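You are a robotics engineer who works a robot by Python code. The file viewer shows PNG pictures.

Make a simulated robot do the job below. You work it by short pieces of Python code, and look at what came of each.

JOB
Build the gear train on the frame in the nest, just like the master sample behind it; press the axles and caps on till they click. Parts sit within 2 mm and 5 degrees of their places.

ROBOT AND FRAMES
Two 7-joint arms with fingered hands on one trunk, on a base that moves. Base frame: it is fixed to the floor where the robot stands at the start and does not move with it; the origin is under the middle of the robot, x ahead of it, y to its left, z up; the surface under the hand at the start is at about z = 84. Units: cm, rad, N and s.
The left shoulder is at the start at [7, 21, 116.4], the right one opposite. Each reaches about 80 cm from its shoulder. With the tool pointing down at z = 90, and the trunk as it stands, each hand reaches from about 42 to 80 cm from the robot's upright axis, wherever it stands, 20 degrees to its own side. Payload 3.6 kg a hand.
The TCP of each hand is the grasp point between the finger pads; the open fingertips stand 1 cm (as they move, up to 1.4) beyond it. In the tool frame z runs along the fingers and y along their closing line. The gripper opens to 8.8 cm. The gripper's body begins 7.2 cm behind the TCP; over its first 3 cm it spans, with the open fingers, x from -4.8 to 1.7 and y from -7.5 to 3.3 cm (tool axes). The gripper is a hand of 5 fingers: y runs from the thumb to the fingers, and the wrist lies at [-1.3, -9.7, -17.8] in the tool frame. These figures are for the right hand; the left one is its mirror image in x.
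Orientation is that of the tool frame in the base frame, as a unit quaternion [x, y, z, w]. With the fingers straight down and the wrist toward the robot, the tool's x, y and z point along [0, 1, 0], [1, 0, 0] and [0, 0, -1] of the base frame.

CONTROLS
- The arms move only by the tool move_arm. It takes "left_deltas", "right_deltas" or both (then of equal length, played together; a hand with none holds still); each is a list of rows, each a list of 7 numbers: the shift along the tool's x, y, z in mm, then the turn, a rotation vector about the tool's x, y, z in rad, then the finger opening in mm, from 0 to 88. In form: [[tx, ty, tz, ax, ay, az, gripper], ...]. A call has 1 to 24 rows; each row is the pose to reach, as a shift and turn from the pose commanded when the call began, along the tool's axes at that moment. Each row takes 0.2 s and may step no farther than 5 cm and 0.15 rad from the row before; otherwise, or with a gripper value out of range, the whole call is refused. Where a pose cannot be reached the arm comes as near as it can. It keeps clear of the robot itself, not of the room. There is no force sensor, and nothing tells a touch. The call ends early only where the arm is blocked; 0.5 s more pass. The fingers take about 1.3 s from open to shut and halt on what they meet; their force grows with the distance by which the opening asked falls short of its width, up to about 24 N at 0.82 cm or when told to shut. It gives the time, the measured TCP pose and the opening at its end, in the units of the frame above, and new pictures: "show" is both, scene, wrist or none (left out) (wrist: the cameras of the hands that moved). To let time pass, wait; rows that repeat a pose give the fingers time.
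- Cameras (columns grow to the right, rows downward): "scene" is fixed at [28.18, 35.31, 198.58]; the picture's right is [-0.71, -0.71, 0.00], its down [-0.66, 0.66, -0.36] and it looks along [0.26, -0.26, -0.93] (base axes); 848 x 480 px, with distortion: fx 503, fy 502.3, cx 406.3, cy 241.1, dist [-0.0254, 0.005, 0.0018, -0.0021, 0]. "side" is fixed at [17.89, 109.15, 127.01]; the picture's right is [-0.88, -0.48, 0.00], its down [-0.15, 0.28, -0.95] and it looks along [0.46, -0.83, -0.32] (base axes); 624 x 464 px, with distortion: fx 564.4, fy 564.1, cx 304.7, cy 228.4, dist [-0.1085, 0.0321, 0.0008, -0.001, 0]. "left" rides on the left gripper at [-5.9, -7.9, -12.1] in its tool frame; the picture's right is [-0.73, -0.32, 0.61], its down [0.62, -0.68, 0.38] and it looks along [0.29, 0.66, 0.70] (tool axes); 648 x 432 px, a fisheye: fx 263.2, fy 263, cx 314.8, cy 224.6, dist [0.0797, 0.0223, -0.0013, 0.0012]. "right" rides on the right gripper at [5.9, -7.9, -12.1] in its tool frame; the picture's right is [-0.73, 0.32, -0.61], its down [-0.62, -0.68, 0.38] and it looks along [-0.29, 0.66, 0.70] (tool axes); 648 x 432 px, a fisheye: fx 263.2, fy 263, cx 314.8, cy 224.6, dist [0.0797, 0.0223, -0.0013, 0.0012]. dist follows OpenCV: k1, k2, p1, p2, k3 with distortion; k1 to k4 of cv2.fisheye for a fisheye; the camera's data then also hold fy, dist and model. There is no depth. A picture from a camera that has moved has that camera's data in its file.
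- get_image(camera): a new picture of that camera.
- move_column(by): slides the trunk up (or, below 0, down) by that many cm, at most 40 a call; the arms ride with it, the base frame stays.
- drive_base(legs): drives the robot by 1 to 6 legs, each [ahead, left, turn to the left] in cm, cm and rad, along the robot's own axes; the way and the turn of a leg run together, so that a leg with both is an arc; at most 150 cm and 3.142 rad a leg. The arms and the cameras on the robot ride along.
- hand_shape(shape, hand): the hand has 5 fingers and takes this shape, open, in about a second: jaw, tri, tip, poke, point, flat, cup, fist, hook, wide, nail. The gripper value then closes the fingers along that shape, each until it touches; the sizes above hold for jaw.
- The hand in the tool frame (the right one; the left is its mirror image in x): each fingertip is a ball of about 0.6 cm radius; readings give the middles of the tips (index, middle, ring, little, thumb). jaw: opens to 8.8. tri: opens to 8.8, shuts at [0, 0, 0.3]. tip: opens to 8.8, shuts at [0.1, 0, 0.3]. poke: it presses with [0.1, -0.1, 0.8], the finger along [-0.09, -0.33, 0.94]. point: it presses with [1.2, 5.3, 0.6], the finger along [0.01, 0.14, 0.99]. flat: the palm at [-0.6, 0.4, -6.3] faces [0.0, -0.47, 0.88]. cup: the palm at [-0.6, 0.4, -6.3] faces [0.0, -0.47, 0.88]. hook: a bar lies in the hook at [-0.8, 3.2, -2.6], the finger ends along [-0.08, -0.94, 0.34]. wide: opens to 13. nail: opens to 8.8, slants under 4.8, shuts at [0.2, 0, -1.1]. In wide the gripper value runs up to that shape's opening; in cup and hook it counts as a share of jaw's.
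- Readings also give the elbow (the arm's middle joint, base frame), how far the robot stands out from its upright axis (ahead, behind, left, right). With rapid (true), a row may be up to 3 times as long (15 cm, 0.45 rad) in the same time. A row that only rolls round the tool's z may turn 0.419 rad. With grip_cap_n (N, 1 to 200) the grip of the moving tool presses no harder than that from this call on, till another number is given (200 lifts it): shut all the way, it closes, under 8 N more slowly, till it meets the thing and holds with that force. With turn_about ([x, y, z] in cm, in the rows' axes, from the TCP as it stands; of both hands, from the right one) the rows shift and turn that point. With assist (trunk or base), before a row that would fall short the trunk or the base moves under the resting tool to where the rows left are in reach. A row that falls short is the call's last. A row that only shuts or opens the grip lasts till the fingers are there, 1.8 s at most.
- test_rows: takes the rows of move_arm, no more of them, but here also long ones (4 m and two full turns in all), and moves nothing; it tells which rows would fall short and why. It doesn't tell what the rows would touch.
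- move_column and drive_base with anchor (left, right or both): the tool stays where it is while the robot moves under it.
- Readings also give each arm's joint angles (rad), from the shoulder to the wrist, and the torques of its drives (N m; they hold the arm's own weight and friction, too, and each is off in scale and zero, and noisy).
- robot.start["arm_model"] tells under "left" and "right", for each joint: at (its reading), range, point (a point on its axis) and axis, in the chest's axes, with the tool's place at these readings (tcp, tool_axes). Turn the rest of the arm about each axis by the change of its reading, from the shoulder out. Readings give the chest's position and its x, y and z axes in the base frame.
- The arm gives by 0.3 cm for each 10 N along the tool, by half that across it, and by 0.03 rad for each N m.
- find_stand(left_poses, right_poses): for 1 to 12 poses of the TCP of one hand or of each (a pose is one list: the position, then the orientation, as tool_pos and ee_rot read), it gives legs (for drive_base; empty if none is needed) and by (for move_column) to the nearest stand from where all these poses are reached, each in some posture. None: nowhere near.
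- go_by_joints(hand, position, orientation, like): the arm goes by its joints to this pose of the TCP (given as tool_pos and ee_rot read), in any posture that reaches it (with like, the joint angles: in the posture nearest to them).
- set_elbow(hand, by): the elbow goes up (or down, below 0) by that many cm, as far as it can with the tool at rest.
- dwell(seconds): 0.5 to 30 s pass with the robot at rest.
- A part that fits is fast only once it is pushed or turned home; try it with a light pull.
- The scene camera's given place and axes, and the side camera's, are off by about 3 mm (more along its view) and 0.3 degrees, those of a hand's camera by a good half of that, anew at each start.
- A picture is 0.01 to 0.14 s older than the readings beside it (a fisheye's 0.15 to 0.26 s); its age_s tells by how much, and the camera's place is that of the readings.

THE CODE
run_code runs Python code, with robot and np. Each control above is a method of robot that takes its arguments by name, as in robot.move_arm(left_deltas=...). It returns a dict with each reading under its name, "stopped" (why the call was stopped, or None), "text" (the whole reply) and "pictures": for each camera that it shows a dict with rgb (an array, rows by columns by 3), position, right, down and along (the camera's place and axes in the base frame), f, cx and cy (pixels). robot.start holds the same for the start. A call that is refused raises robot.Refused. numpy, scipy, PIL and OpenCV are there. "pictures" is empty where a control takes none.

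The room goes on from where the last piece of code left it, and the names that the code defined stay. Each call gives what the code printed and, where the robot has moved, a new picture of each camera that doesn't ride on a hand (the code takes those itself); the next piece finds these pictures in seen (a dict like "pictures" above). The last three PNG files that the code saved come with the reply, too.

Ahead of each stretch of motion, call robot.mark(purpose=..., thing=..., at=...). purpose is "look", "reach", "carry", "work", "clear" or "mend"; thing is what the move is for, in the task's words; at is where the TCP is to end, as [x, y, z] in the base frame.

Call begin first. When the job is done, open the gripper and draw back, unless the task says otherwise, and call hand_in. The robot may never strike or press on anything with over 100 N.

Request:
begin()

```text
The code runs in /workdir/runs/start0.
clock: 0.0
left_tool_pos: [42.44, 27.71, 112.11]
left_ee_rot: [0.707, 0.707, -0.001, 0.0]
left_opening: 8.79
left_shape: jaw
left_fingertips: [[-0.51, 4.93, 0.19], [0.88, 4.98, 0.35], [2.22, 4.99, 0.04], [3.6, 4.81, -1.63], [0.0, -5.05, 0.12]]
left_joint angles: [2.349, 1.353, -1.885, 2.29, 1.47, -1.414, 0.942]
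left_joint torques: [6.84, -5.83, 5.28, -2.02, -0.37, 0.34, 0.0]
left_elbow: [14.38, 50.5, 122.47]
right_tool_pos: [55.45, -11.8, 117.98]
right_ee_rot: [0.707, 0.707, -0.001, -0.001]
right_opening: 8.76
right_shape: jaw
right_fingertips: [[0.5, 4.93, 0.19], [-0.85, 5.05, 0.35], [-2.35, 4.98, 0.03], [-3.6, 4.76, -1.57], [0.02, -5.06, 0.04]]
right_joint angles: [2.124, 0.641, -1.686, 1.705, 1.471, -1.412, 1.079]
right_joint torques: [13.15, -0.87, 5.47, -2.81, -0.3, 0.29, 0.48]
right_elbow: [29.72, -36.88, 129.83]
trunk travel left (down, up): [-70.0, 24.0]
robot x, y, heading: [-0.18, -0.14, -0.002]
stands out: [61.8, 26.7, 57.3, 43.7]
chest position: [0.26, 0.13, 116.41]
chest axes: [[1.0, 0.0, -0.0024], [0.0, 1.0, -0.0007], [0.0024, 0.0007, 1.0]]
at 0 s; pictures: scene, side
```

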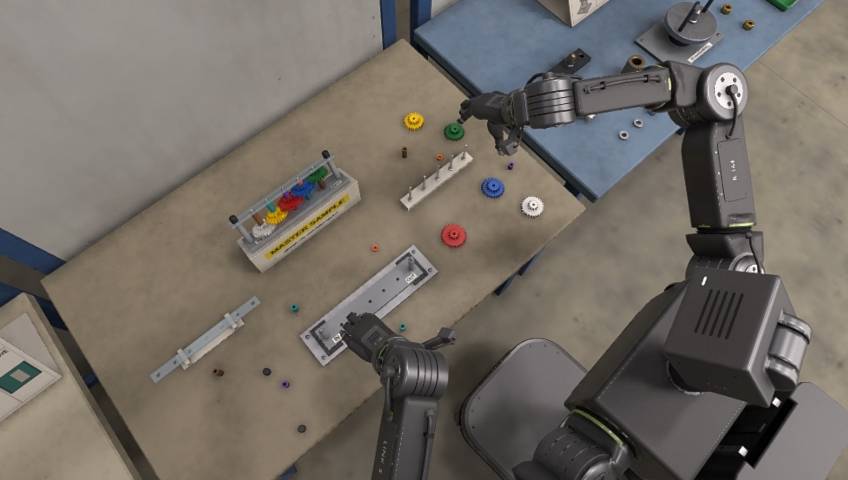

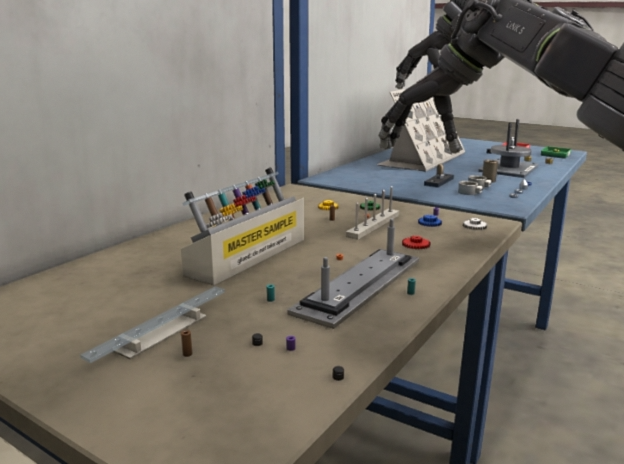

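```python
from PIL import Image
import cv2, json
print(robot.start.keys())
for k,v in robot.start.items():
    if k not in('pictures','text'): print(k, v)
P={}
for c in ['scene','side','left','right']:
    r=robot.get_image(camera=c)
    P[c]=r['pictures'][c]
    print(c,{k:v for k,v in P[c].items() if k!='rgb'})
    Image.fromarray(P[c]['rgb']).save(f'{c}0.png')
def crop(pic,box,s,name):
    im=Image.fromarray(pic['rgb'] if isinstance(pic,dict) else pic).crop(box)
    im=im.resize((int(im.width*s),int(im.height*s)),Image.LANCZOS); im.save(name)
crop(P['scene'],(130,90,570,450),3,'a.png')
crop(P['left'],(0,0,648,432),2,'b.png')
crop(P['right'],(0,0,648,432),2,'c.png')
```

```text
dict_keys(['stopped', 'text', 'clock', 'left_tool_pos', 'left_ee_rot', 'left_opening', 'left_shape', 'left_fingertips', 'left_joint angles', 'left_joint torques', 'left_elbow', 'right_tool_pos', 'right_ee_rot', 'right_opening', 'right_shape', 'right_fingertips', 'right_joint angles', 'right_joint torques', 'right_elbow', 'trunk travel left (down, up)', 'robot x, y, heading', 'stands out', 'chest position', 'chest axes', 'pictures', 'arm_model'])
stopped None
clock 0.0
left_tool_pos [42.44, 27.71, 112.11]
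left_ee_rot [0.707, 0.707, -0.001, 0.0]
left_opening 8.79
left_shape jaw
left_fingertips [[-0.51, 4.93, 0.19], [0.88, 4.98, 0.35], [2.22, 4.99, 0.04], [3.6, 4.81, -1.63], [0.0, -5.05, 0.12]]
left_joint angles [2.349, 1.353, -1.885, 2.29, 1.47, -1.414, 0.942]
left_joint torques [6.84, -5.83, 5.28, -2.02, -0.37, 0.34, 0.0]
left_elbow [14.38, 50.5, 122.47]
right_tool_pos [55.45, -11.8, 117.98]
right_ee_rot [0.707, 0.707, -0.001, -0.001]
right_opening 8.76
right_shape jaw
right_fingertips [[0.5, 4.93, 0.19], [-0.85, 5.05, 0.35], [-2.35, 4.98, 0.03], [-3.6, 4.76, -1.57], [0.02, -5.06, 0.04]]
right_joint angles [2.124, 0.641, -1.686, 1.705, 1.471, -1.412, 1.079]
right_joint torques [13.15, -0.87, 5.47, -2.81, -0.3, 0.29, 0.48]
right_elbow [29.72, -36.88, 129.83]
trunk travel left (down, up) [-70.0, 24.0]
robot x, y, heading [-0.18, -0.14, -0.002]
stands out [61.8, 26.7, 57.3, 43.7]
chest position [0.26, 0.13, 116.41]
chest axes [[1.0, 0.0, -0.0024], [0.0, 1.0, -0.0007], [0.0024, 0.0007, 1.0]]
arm_model {'left': {'at': [2.34921, 1.35228, -1.88408, 2.2904, 1.46939, -1.41337, 0.94195], 'range': [[-1.15192, 2.96706], [-0.40143, 2.56563], [-2.56563, 2.56563], [0.03491, 2.51327], [-2.86234, 2.86234], [-1.41372, 1.41372], [-3.00197, 3.00197]], 'point': [[6.72, 14.16, 0.04], [6.72, 20.95, 0.05], [8.13, 29.93, 1.46], [13.99, 50.29, 6.01], [21.21, 44.59, 9.29], [32.26, 28.77, 13.76], [35.58, 28.78, 9.38]], 'axis': [[0.0, -1.0, -0.0007], [-0.7039, -0.0005, 0.7103], [-0.154, -0.9761, -0.1533], [0.4559, 0.0675, -0.8875], [-0.5577, 0.7987, -0.2258], [-0.6439, -0.588, -0.4895], [-0.6048, -0.0007, 0.7964]], 'slides': [False, False, False, False, False, False, False], 'tcp': [42.01, 27.53, -3.99], 'tool_axes': [[-0.0003, 1.0, 0.0007], [1.0, 0.0003, 0.0037], [0.0037, 0.0007, -1.0]]}, 'right': {'at':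 [2.12459, 0.64054, -1.68651, 1.70536, 1.47219, -1.41215, 1.07792], 'range': [[-1.15192, 2.96706], [-0.40143, 2.56563], [-2.56563, 2.56563], [0.03491, 2.51327], [-2.86234, 2.86234], [-1.41372, 1.41372], [-3.00197, 3.00197]], 'point': [[6.72, -14.32, 0.02], [6.72, -21.11, 0.02], [12.98, -26.61, 3.91], [29.25, -37.13, 13.62], [35.8, -30.44, 16.39], [45.08, -13.23, 19.5], [48.41, -13.23, 15.12]], 'axis': [[0.0, -1.0, -0.0007], [0.5279, 0.0006, -0.8493], [0.681, -0.5978, 0.4229], [-0.4658, 0.092, 0.8801], [0.4685, 0.8694, 0.1571], [0.7011, -0.4741, 0.5326], [0.6048, -0.0002, -0.7964]], 'slides': [False, False, False, False, False, False, False], 'tcp': [54.84, -11.97, 1.75], 'tool_axes': [[0.0011, 1.0, 0.0005], [1.0, -0.0011, 0.0037], [0.0037, 0.0005, -1.0]]}}
scene {'position': array([ 28.18,  35.31, 198.58]), 'right': array([-0.7055, -0.7087,  0.    ]), 'down': array([-0.6608,  0.6578, -0.3614]), 'along': array([ 0.2561, -0.255 , -0.9324]), 'f': 503.0, 'cx': 406.3, 'cy': 241.1, 'fy': 502.3, 'dist': array([-0.0254,  0.005 ,  0.0018, -0.0021,  0.    ]), 'model': 'radial', 'age_s': 0.027}
side {'position': array([ 17.89, 109.15, 127.01]), 'right': array([-0.8762, -0.482 ,  0.    ]), 'down': array([-0.1524,  0.277 , -0.9487]), 'along': array([ 0.4573, -0.8313, -0.3161]), 'f': 564.4, 'cx': 304.7, 'cy': 228.4, 'fy': 564.1, 'dist': array([-0.1085,  0.0321,  0.0008, -0.001 ,  0.    ]), 'model': 'radial', 'age_s': 0.044}
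left {'position': array([ 34.65,  21.84, 124.29]), 'right': array([-0.3252, -0.7268, -0.605 ]), 'down': array([-0.6815,  0.6237, -0.3829]), 'along': array([ 0.6557,  0.2877, -0.6981]), 'f': 263.2, 'cx': 314.8, 'cy': 224.6, 'fy': 263.0, 'dist': array([ 0.0797,  0.0223, -0.0013,  0.0012]), 'model': 'fisheye', 'age_s': 0.208}
right {'position': array([ 47.51,  -5.89, 130.02]), 'right': array([ 0.321 , -0.7266,  0.6075]), 'down': array([-0.6833, -0.6218, -0.3827]), 'along': array([ 0.6559, -0.2922, -0.6961]), 'f': 263.2, 'cx': 314.8, 'cy': 224.6, 'fy': 263.0, 'dist': array([ 0.0797,  0.0223, -0.0013,  0.0012]), 'model': 'fisheye', 'age_s': 0.178}
at 0 s; pictures: a.png, b.png, c.png
```

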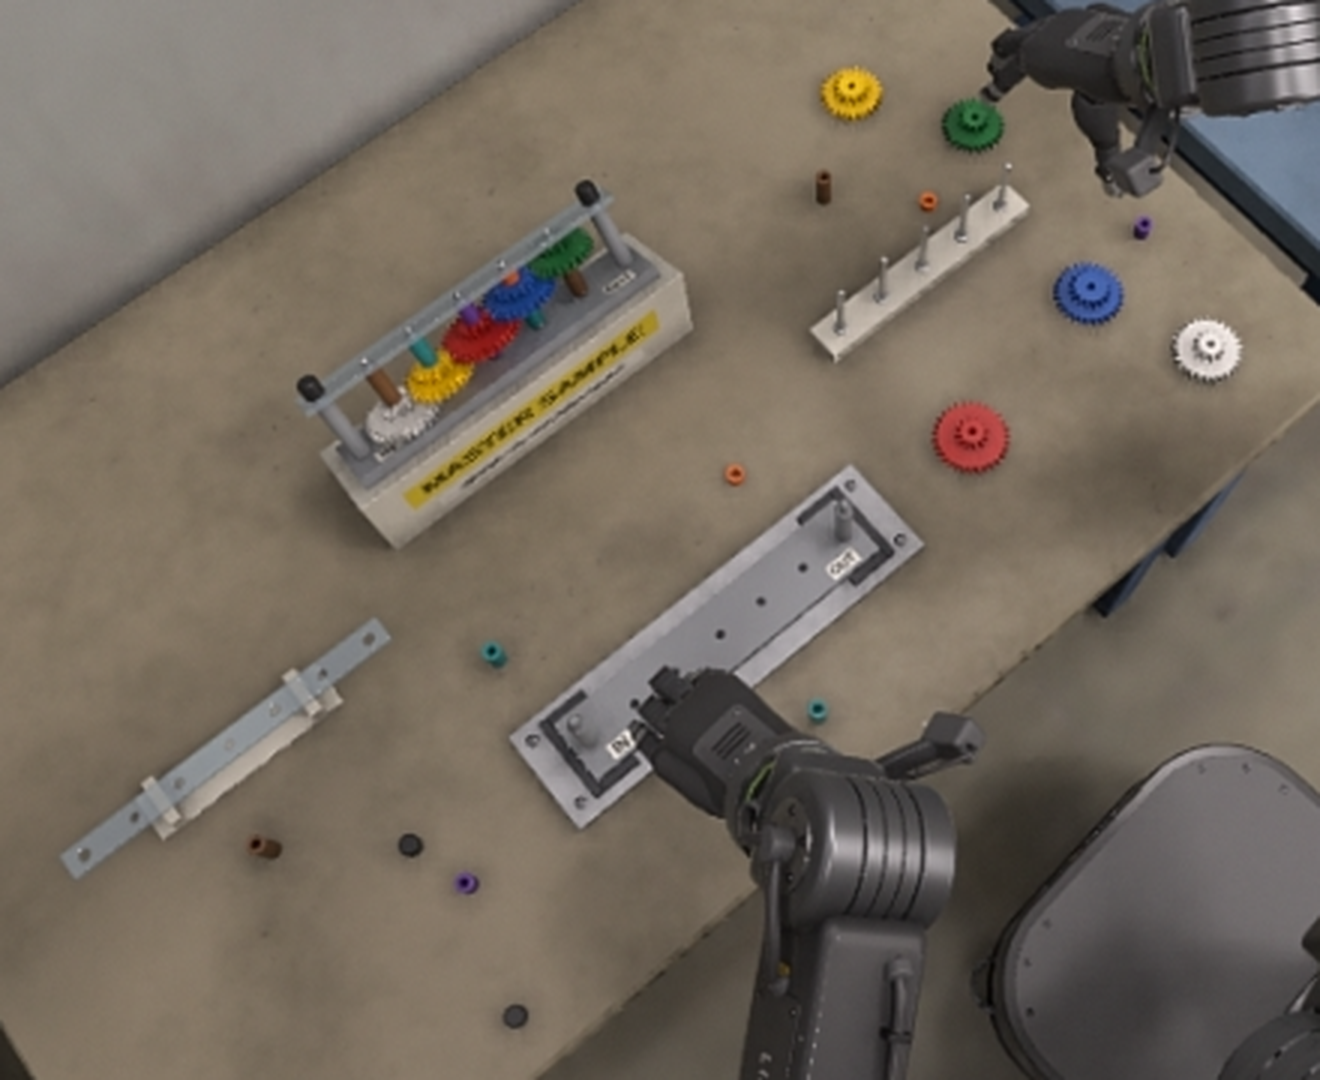

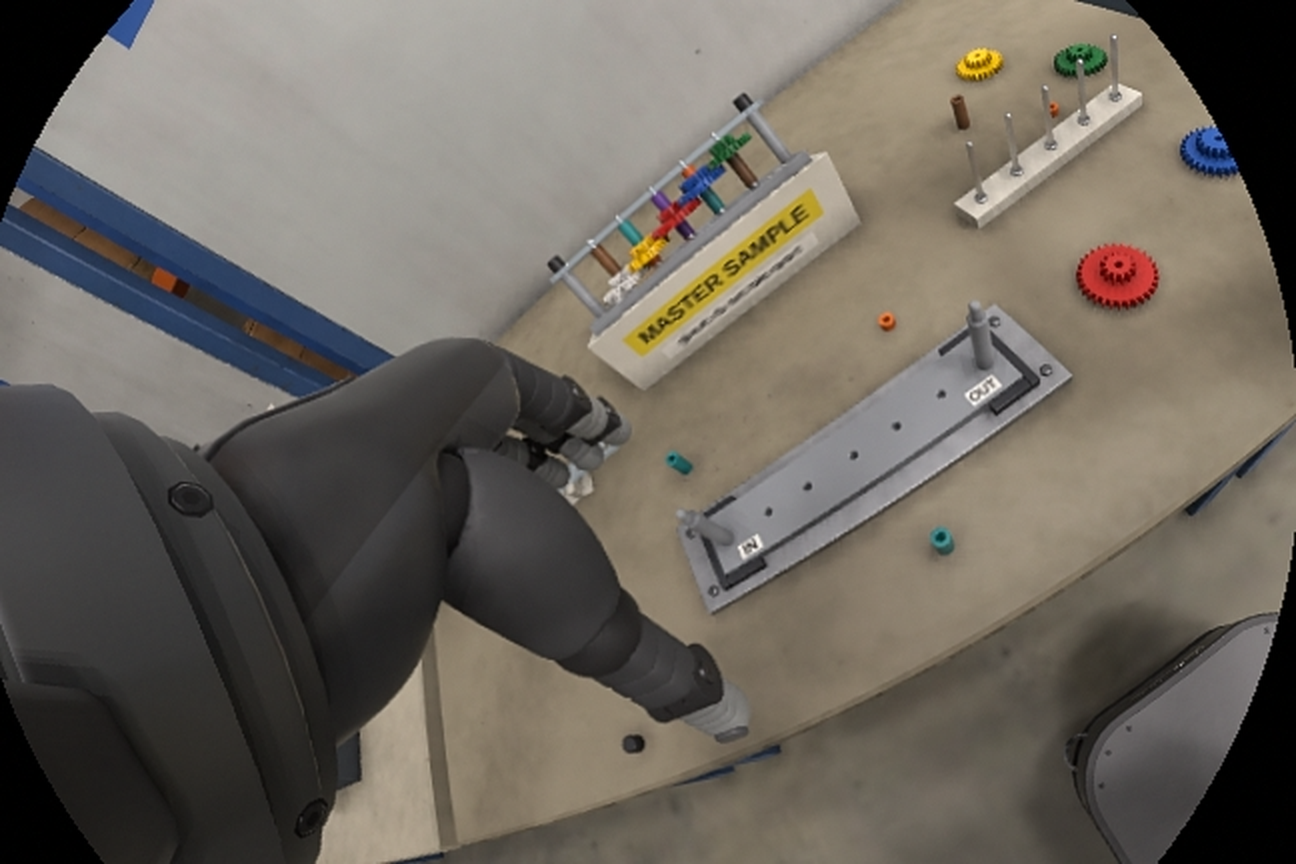

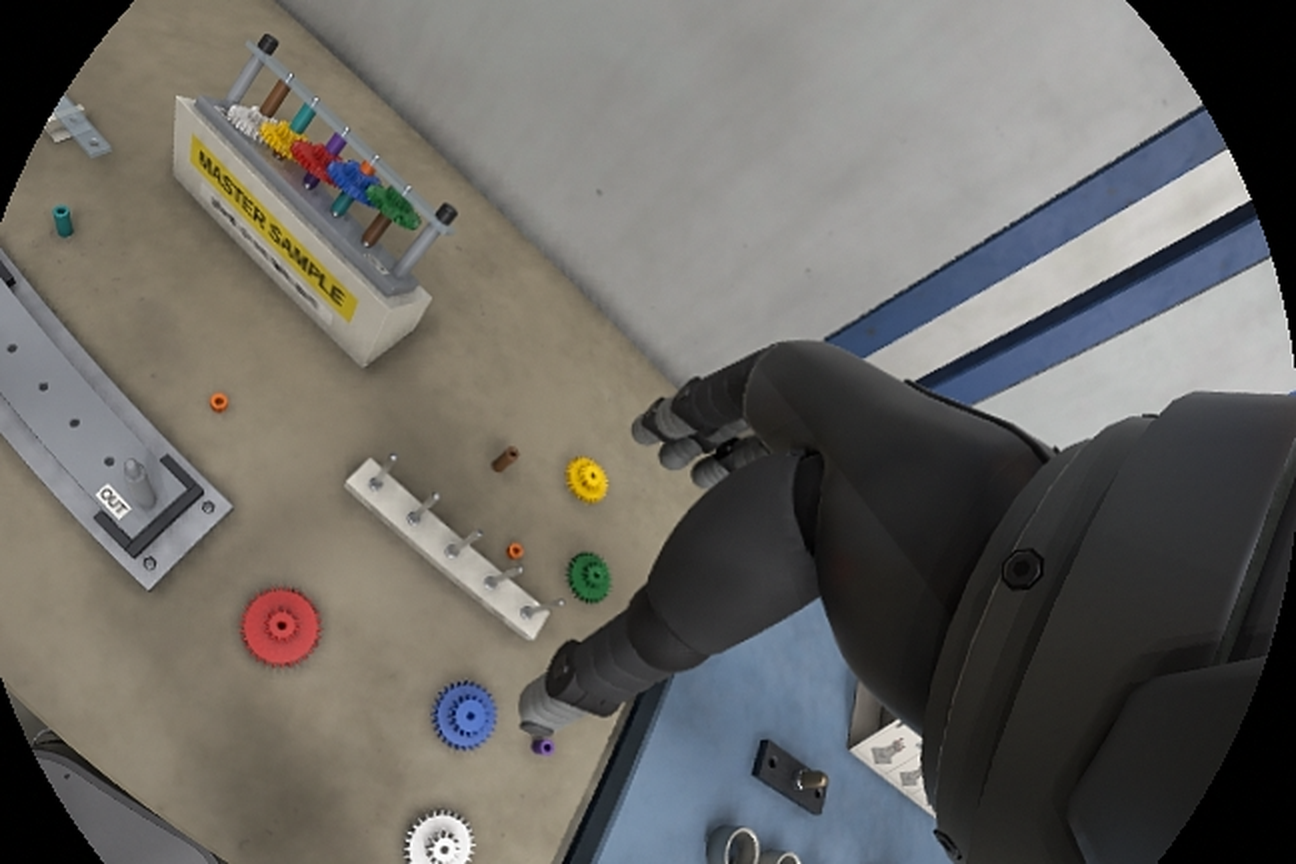

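```python
a=robot.get_image(camera='scene')['pictures']['scene']['rgb'].astype(int)
print(np.abs(a-P['scene']['rgb']).mean())
def rotcrop(pic,cx,cy,ang,w,h,s):
    im=pic['rgb'] if isinstance(pic,dict) else pic
    M=cv2.getRotationMatrix2D((cx,cy),ang,s); M[0,2]+=w/2-cx; M[1,2]+=h/2-cy
    return cv2.warpAffine(im,M,(w,h),flags=cv2.INTER_LANCZOS4)
Image.fromarray(np.vstack([rotcrop(P['scene'],293,203,-33,1400,600,9),rotcrop(P['side'],238,210,-18,1400,600,9)])).save('a.png')
Image.fromarray(np.vstack([rotcrop(P['left'],338,108,-41,1400,600,9),rotcrop(P['right'],163,85,42,1400,600,9)])).save('b.png')
crop(P['side'],(60,150,530,400),3,'c.png')
```

```text
0.8013078157756813
at 0 s; pictures: a.png, b.png, c.png
```

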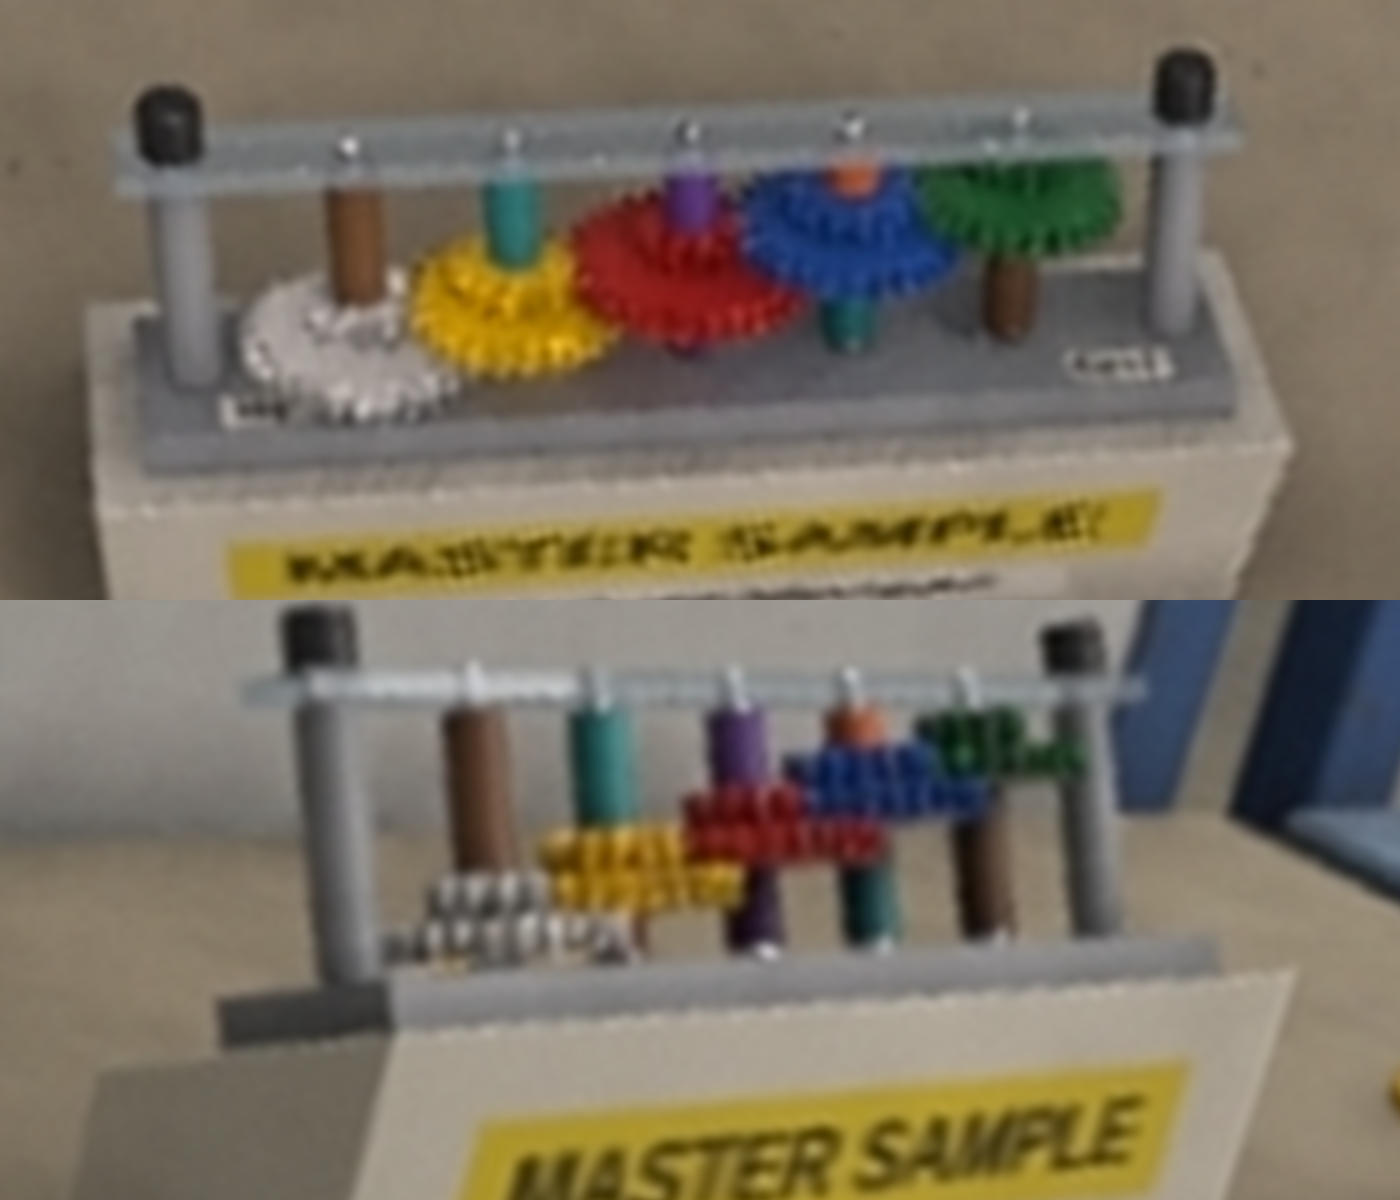

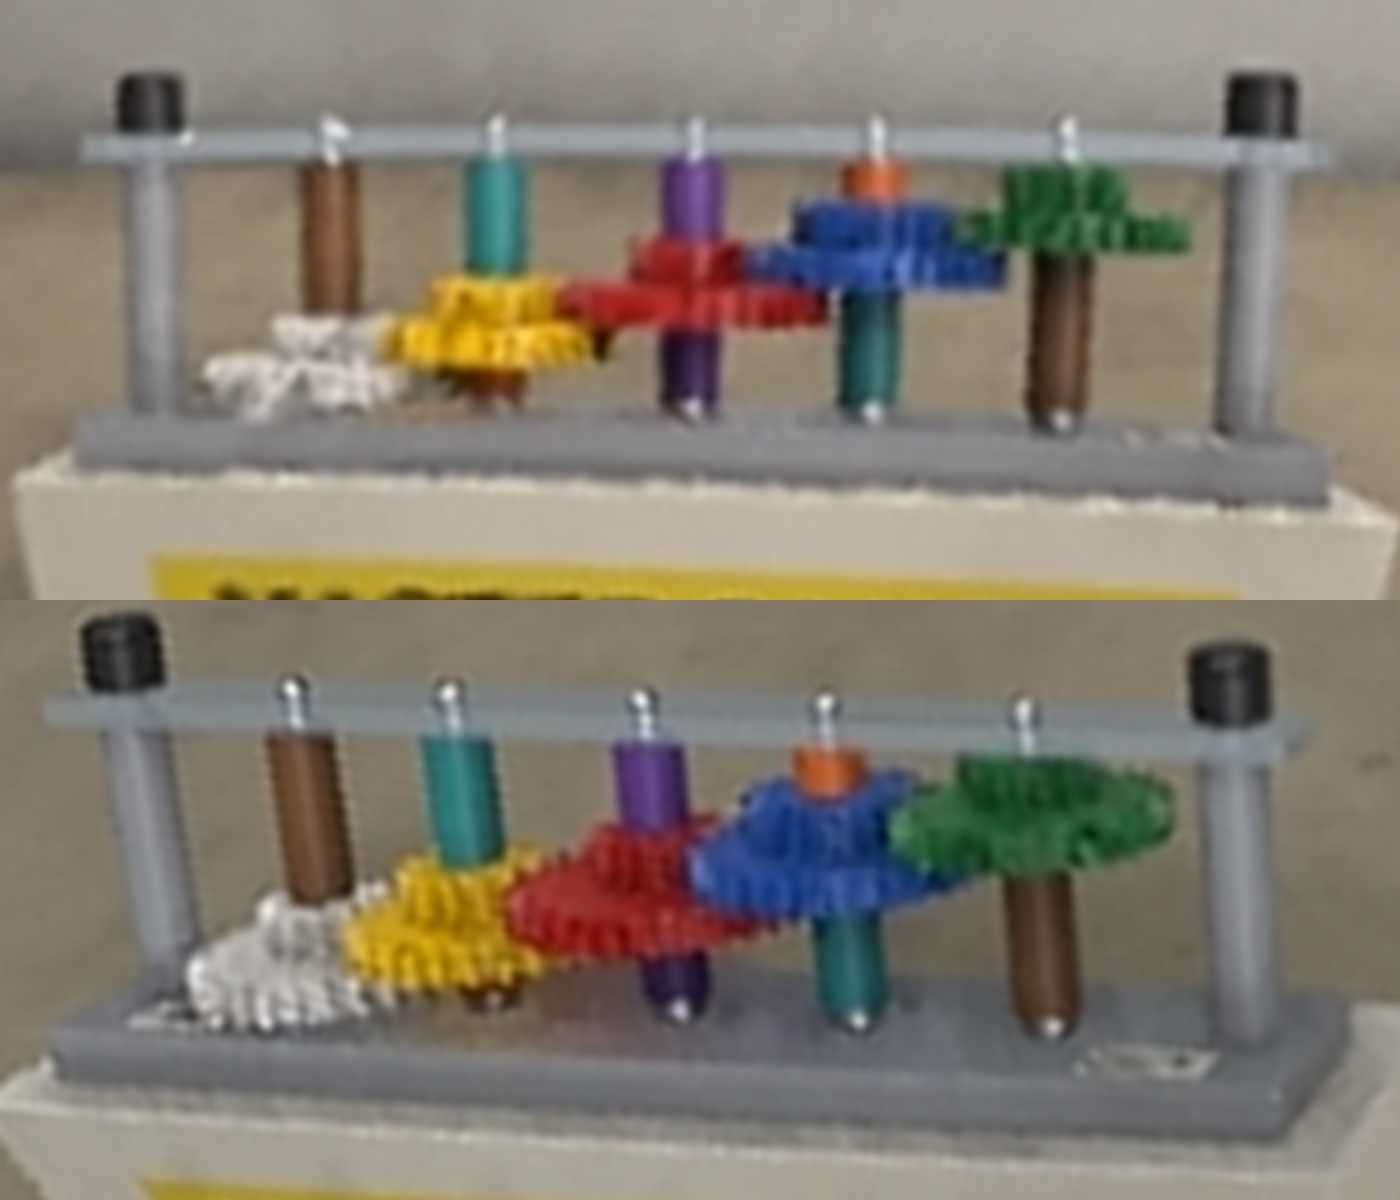

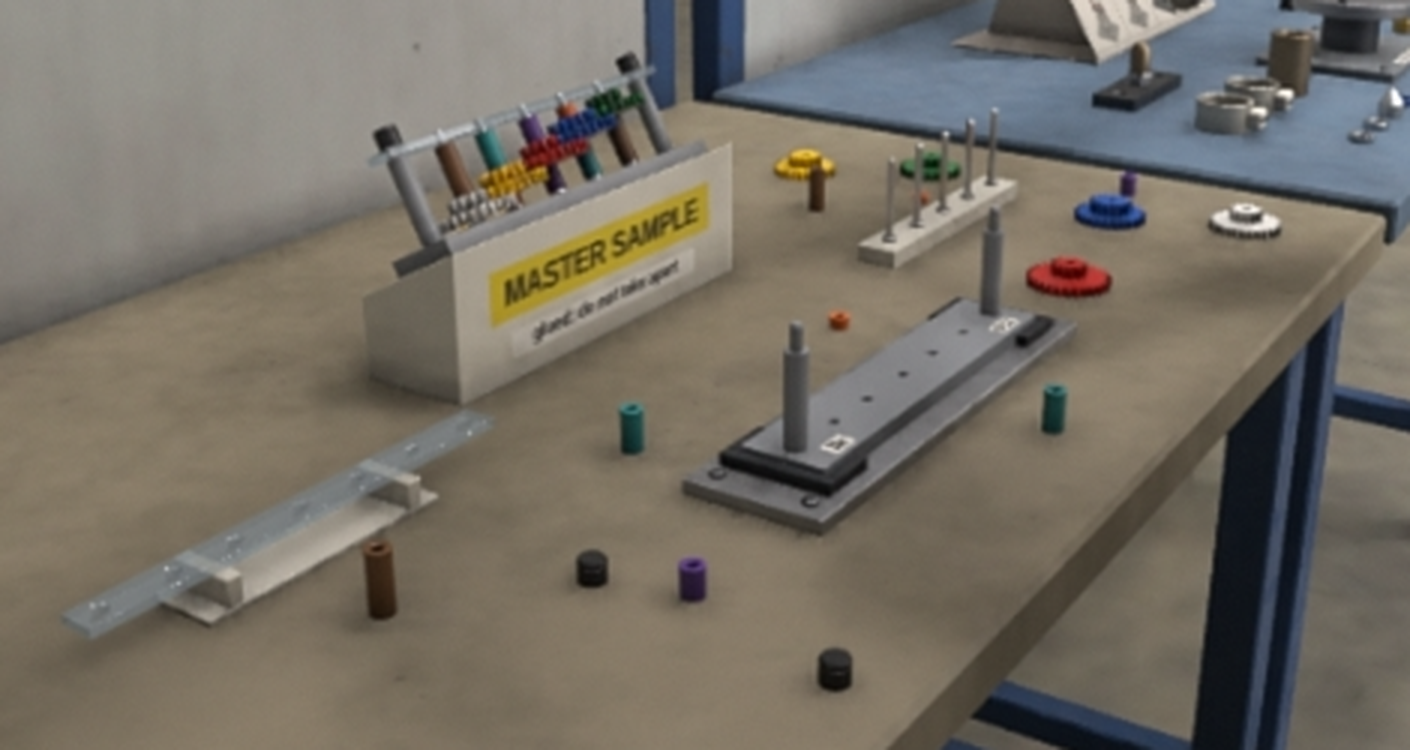

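```python
lib=r'''
import numpy as np, cv2
from PIL import Image, ImageDraw
from scipy.spatial.transform import Rotation as Rot
from scipy.optimize import least_squares
def camR(p):
    R=np.array([p['right'],p['down'],p['along']],float)
    u,s,vt=np.linalg.svd(R); return u@vt
def proj_c(p,Xc):
    Xc=np.asarray(Xc,float); d=p['dist']
    if p['model']=='fisheye':
        r=np.hypot(Xc[...,0],Xc[...,1]); th=np.arctan2(r,Xc[...,2]); t2=th*th
        td=th*(1+d[0]*t2+d[1]*t2**2+d[2]*t2**3+d[3]*t2**4); k=td/np.maximum(r,1e-12)
        x=Xc[...,0]*k; y=Xc[...,1]*k
    else:
        a=Xc[...,0]/Xc[...,2]; b=Xc[...,1]/Xc[...,2]; r2=a*a+b*b
        k=1+d[0]*r2+d[1]*r2**2+d[4]*r2**3
        x=a*k+2*d[2]*a*b+d[3]*(r2+2*a*a); y=b*k+d[2]*(r2+2*b*b)+2*d[3]*a*b
    return np.stack([p['f']*x+p['cx'],p['fy']*y+p['cy']],-1)
def proj(p,X):
    return proj_c(p,(np.asarray(X,float)-p['position'])@camR(p).T)
def ray_c(p,uv):
    uv=np.asarray(uv,float); d=p['dist']
    x=(uv[...,0]-p['cx'])/p['f']; y=(uv[...,1]-p['cy'])/p['fy']
    if p['model']=='fisheye':
        td=np.hypot(x,y); th=td.copy()
        for i in range(12):
            t2=th*th
            th=th-(th*(1+d[0]*t2+d[1]*t2**2+d[2]*t2**3+d[3]*t2**4)-td)/(1+3*d[0]*t2+5*d[1]*t2**2+7*d[2]*t2**3+9*d[3]*t2**4)
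        k=np.sin(th)/np.maximum(td,1e-12); v=np.stack([x*k,y*k,np.cos(th)],-1)
    else:
        a,b=x.copy(),y.copy()
        for i in range(20):
            r2=a*a+b*b;k=1+d[0]*r2+d[1]*r2**2+d[4]*r2**3
            a,b=(x-2*d[2]*a*b-d[3]*(r2+2*a*a))/k,(y-d[2]*(r2+2*b*b)-2*d[3]*a*b)/k
        v=np.stack([a,b,np.ones_like(a)],-1); v/=np.linalg.norm(v,axis=-1,keepdims=True)
    return v
def ray(p,uv): return ray_c(p,uv)@camR(p)
def onz(p,uv,z):
    v=ray(p,uv); t=(z-p['position'][2])/v[...,2]
    return p['position']+v*t[...,None] if np.ndim(t) else p['position']+v*t
def tri(obs):
    A=np.zeros((3,3));b=np.zeros(3)
    for p,uv in obs:
        v=ray(p,uv);M=np.eye(3)-np.outer(v,v);A+=M;b+=M@p['position']
    X=np.linalg.solve(A,b)
    X=least_squares(lambda X:np.concatenate([proj(p,X)-uv for p,uv in obs]),X).x
    return X,[np.round(proj(p,X)-uv,2) for p,uv in obs]
def zoom(p,c,hw,s,hh=None,grid=True,lines=None,pts=None,interp=cv2.INTER_CUBIC,gain=1.0):
    im=p['rgb'] if isinstance(p,dict) else p
    hh=hh or hw; x0=int(round(c[0]-hw)); y0=int(round(c[1]-hh))
    M=np.array([[s,0,-x0*s],[0,s,-y0*s]],float)
    o=cv2.warpAffine(np.ascontiguousarray(im).astype(np.float32),M,(int(2*hw*s),int(2*hh*s)),flags=interp)
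    if gain!=1.0: o=255*(np.clip(o,0,255)/255)**(1/gain)
    o=Image.fromarray(np.clip(o,0,255).astype(np.uint8)); d=ImageDraw.Draw(o)
    st=5 if s>=10 else 10 if s>=4 else 20
    if grid:
        for x in range((x0//st+1)*st,int(x0+2*hw),st):
            d.line([((x-x0)*s,0),((x-x0)*s,6)],fill=(255,255,0)); d.text(((x-x0)*s+2,5),str(x),fill=(255,255,0))
            for y in range((y0//st+1)*st,int(y0+2*hh),st): d.point([((x-x0)*s,(y-y0)*s)],fill=(255,255,0))
        for y in range((y0//st+1)*st,int(y0+2*hh),st):
            d.line([(0,(y-y0)*s),(6,(y-y0)*s)],fill=(255,255,0)); d.text((8,(y-y0)*s-5),str(y),fill=(255,255,0))
    for L in lines or []:
        col=(0,255,0)
        if isinstance(L,tuple): L,col=L
        d.line([((u-x0)*s,(v-y0)*s) for u,v in L],fill=col)
    for u,v in (pts if pts is not None else []):
        a,b=(u-x0)*s,(v-y0)*s; d.line([(a-4,b),(a+4,b)],fill=(255,0,255)); d.line([(a,b-4),(a,b+4)],fill=(255,0,255))
    return np.array(o)
def sheet(ims,n,name):
    h=max(i.shape[0] for i in ims); w=max(i.shape[1] for i in ims)
    S=np.zeros((h*((len(ims)+n-1)//n),w*n,3),np.uint8)
    for k,i in enumerate(ims): S[(k//n)*h:(k//n)*h+i.shape[0],(k%n)*w:(k%n)*w+i.shape[1]]=i
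    Image.fromarray(S).save(name)
'''
open('lib.py','w').write(lib); exec(lib)
def snap(c,n=4):
    ps=[robot.get_image(camera=c)['pictures'][c] for i in range(n)]
    p=dict(ps[-1]); p['rgb']=np.mean([q['rgb'] for q in ps],0).astype(np.float32); return p
import time; t=time.time()
P={c:snap(c,6) for c in ['scene','side','left','right']}
print(time.time()-t)
print(robot.get_image(camera='left').keys())
sheet([zoom(P['scene'],(370,305),75,9,65)],1,'a.png')
sheet([zoom(P['left'],(438,228),105,6.5,85)],1,'b.png')
sheet([zoom(P['side'],(352,272),75,9,60)],1,'c.png')
```

```text
14.248635292053223
dict_keys(['stopped', 'text', 'taken', 'pictures'])
at 0 s; pictures: a.png, b.png, c.png
```

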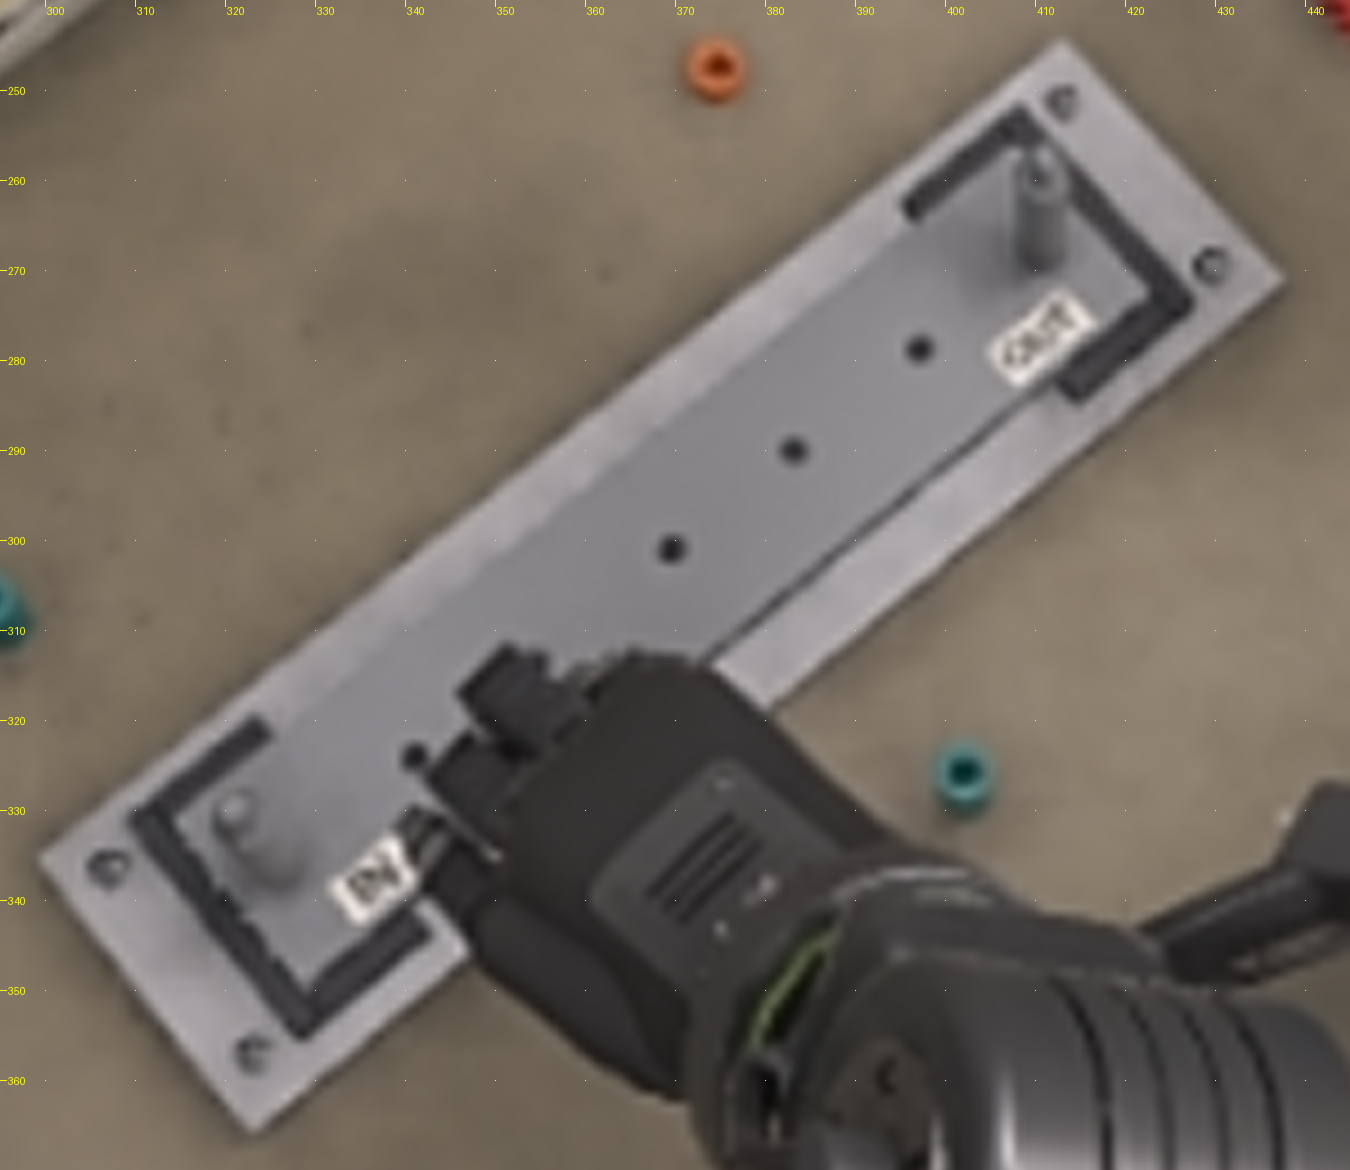

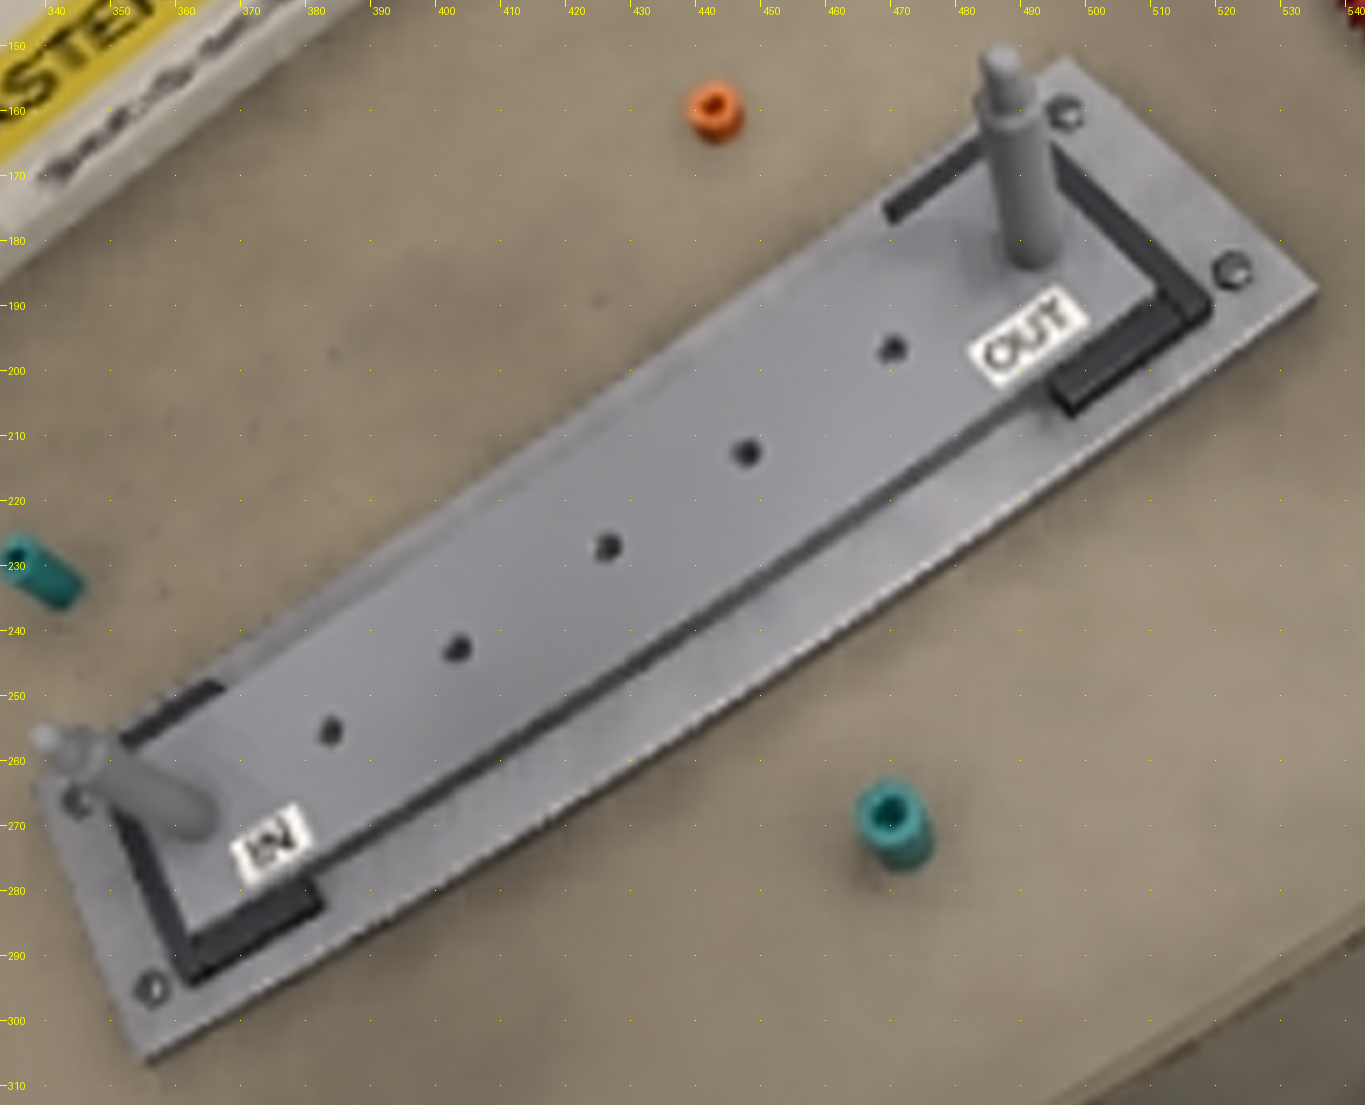

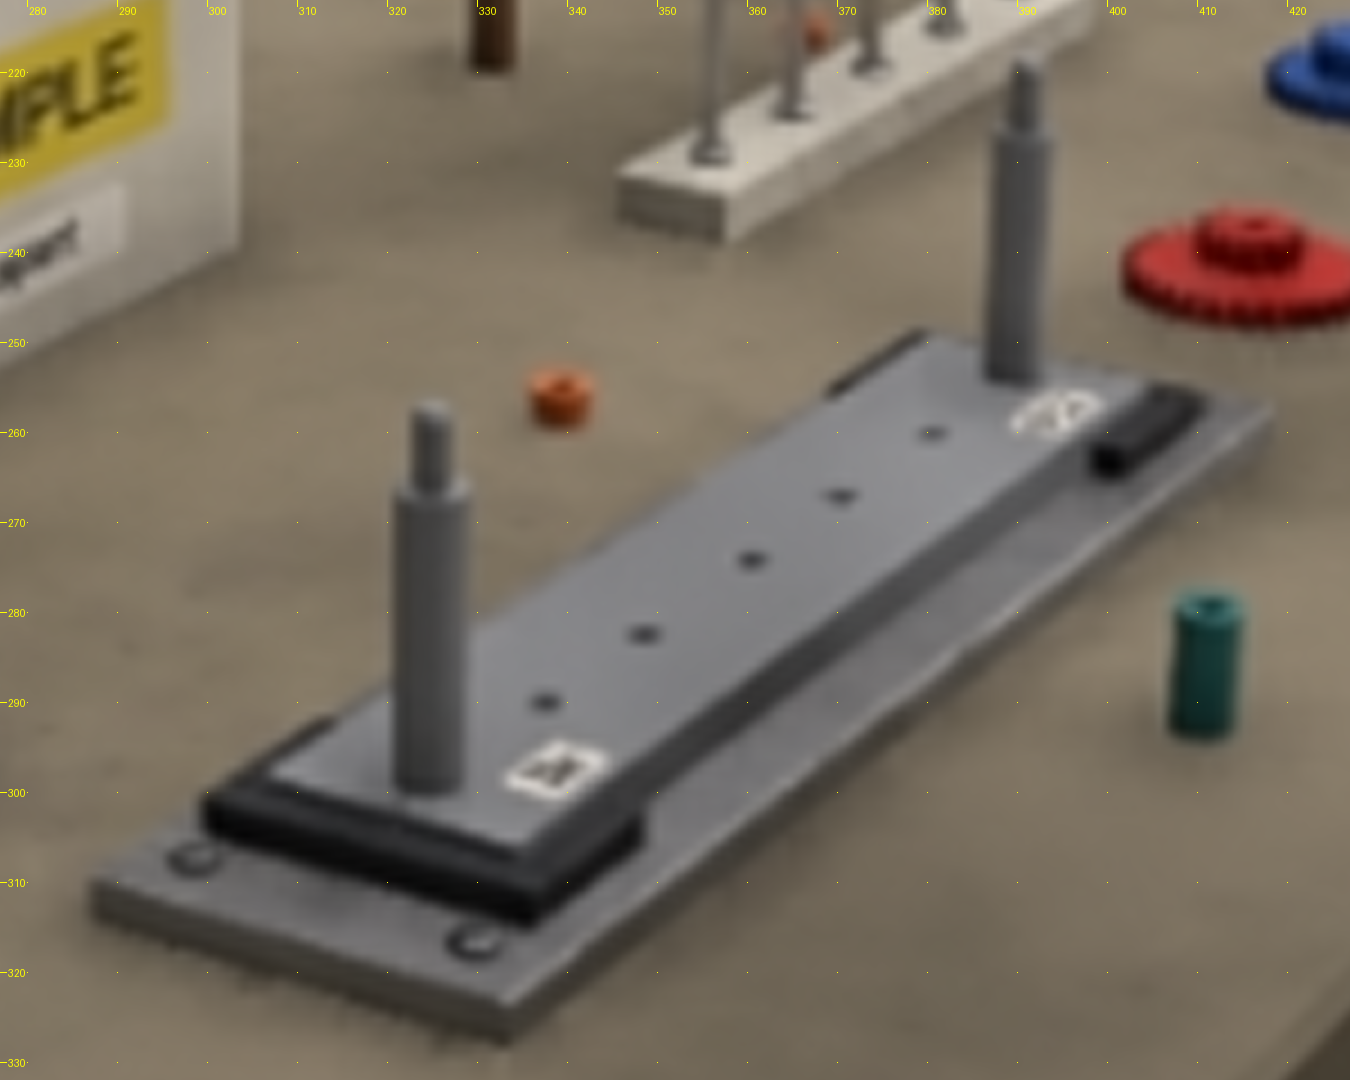

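```python
sheet([zoom(P['scene'],(470,175),80,8.5,72)],1,'a.png')
sheet([zoom(P['right'],(210,315),105,6,117)],1,'b.png')
sheet([zoom(P['side'],(405,215),92,8,40),zoom(P['left'],(545,80),92,8,75)],1,'c.png')
```

```text
at 0 s; pictures: a.png, b.png
```

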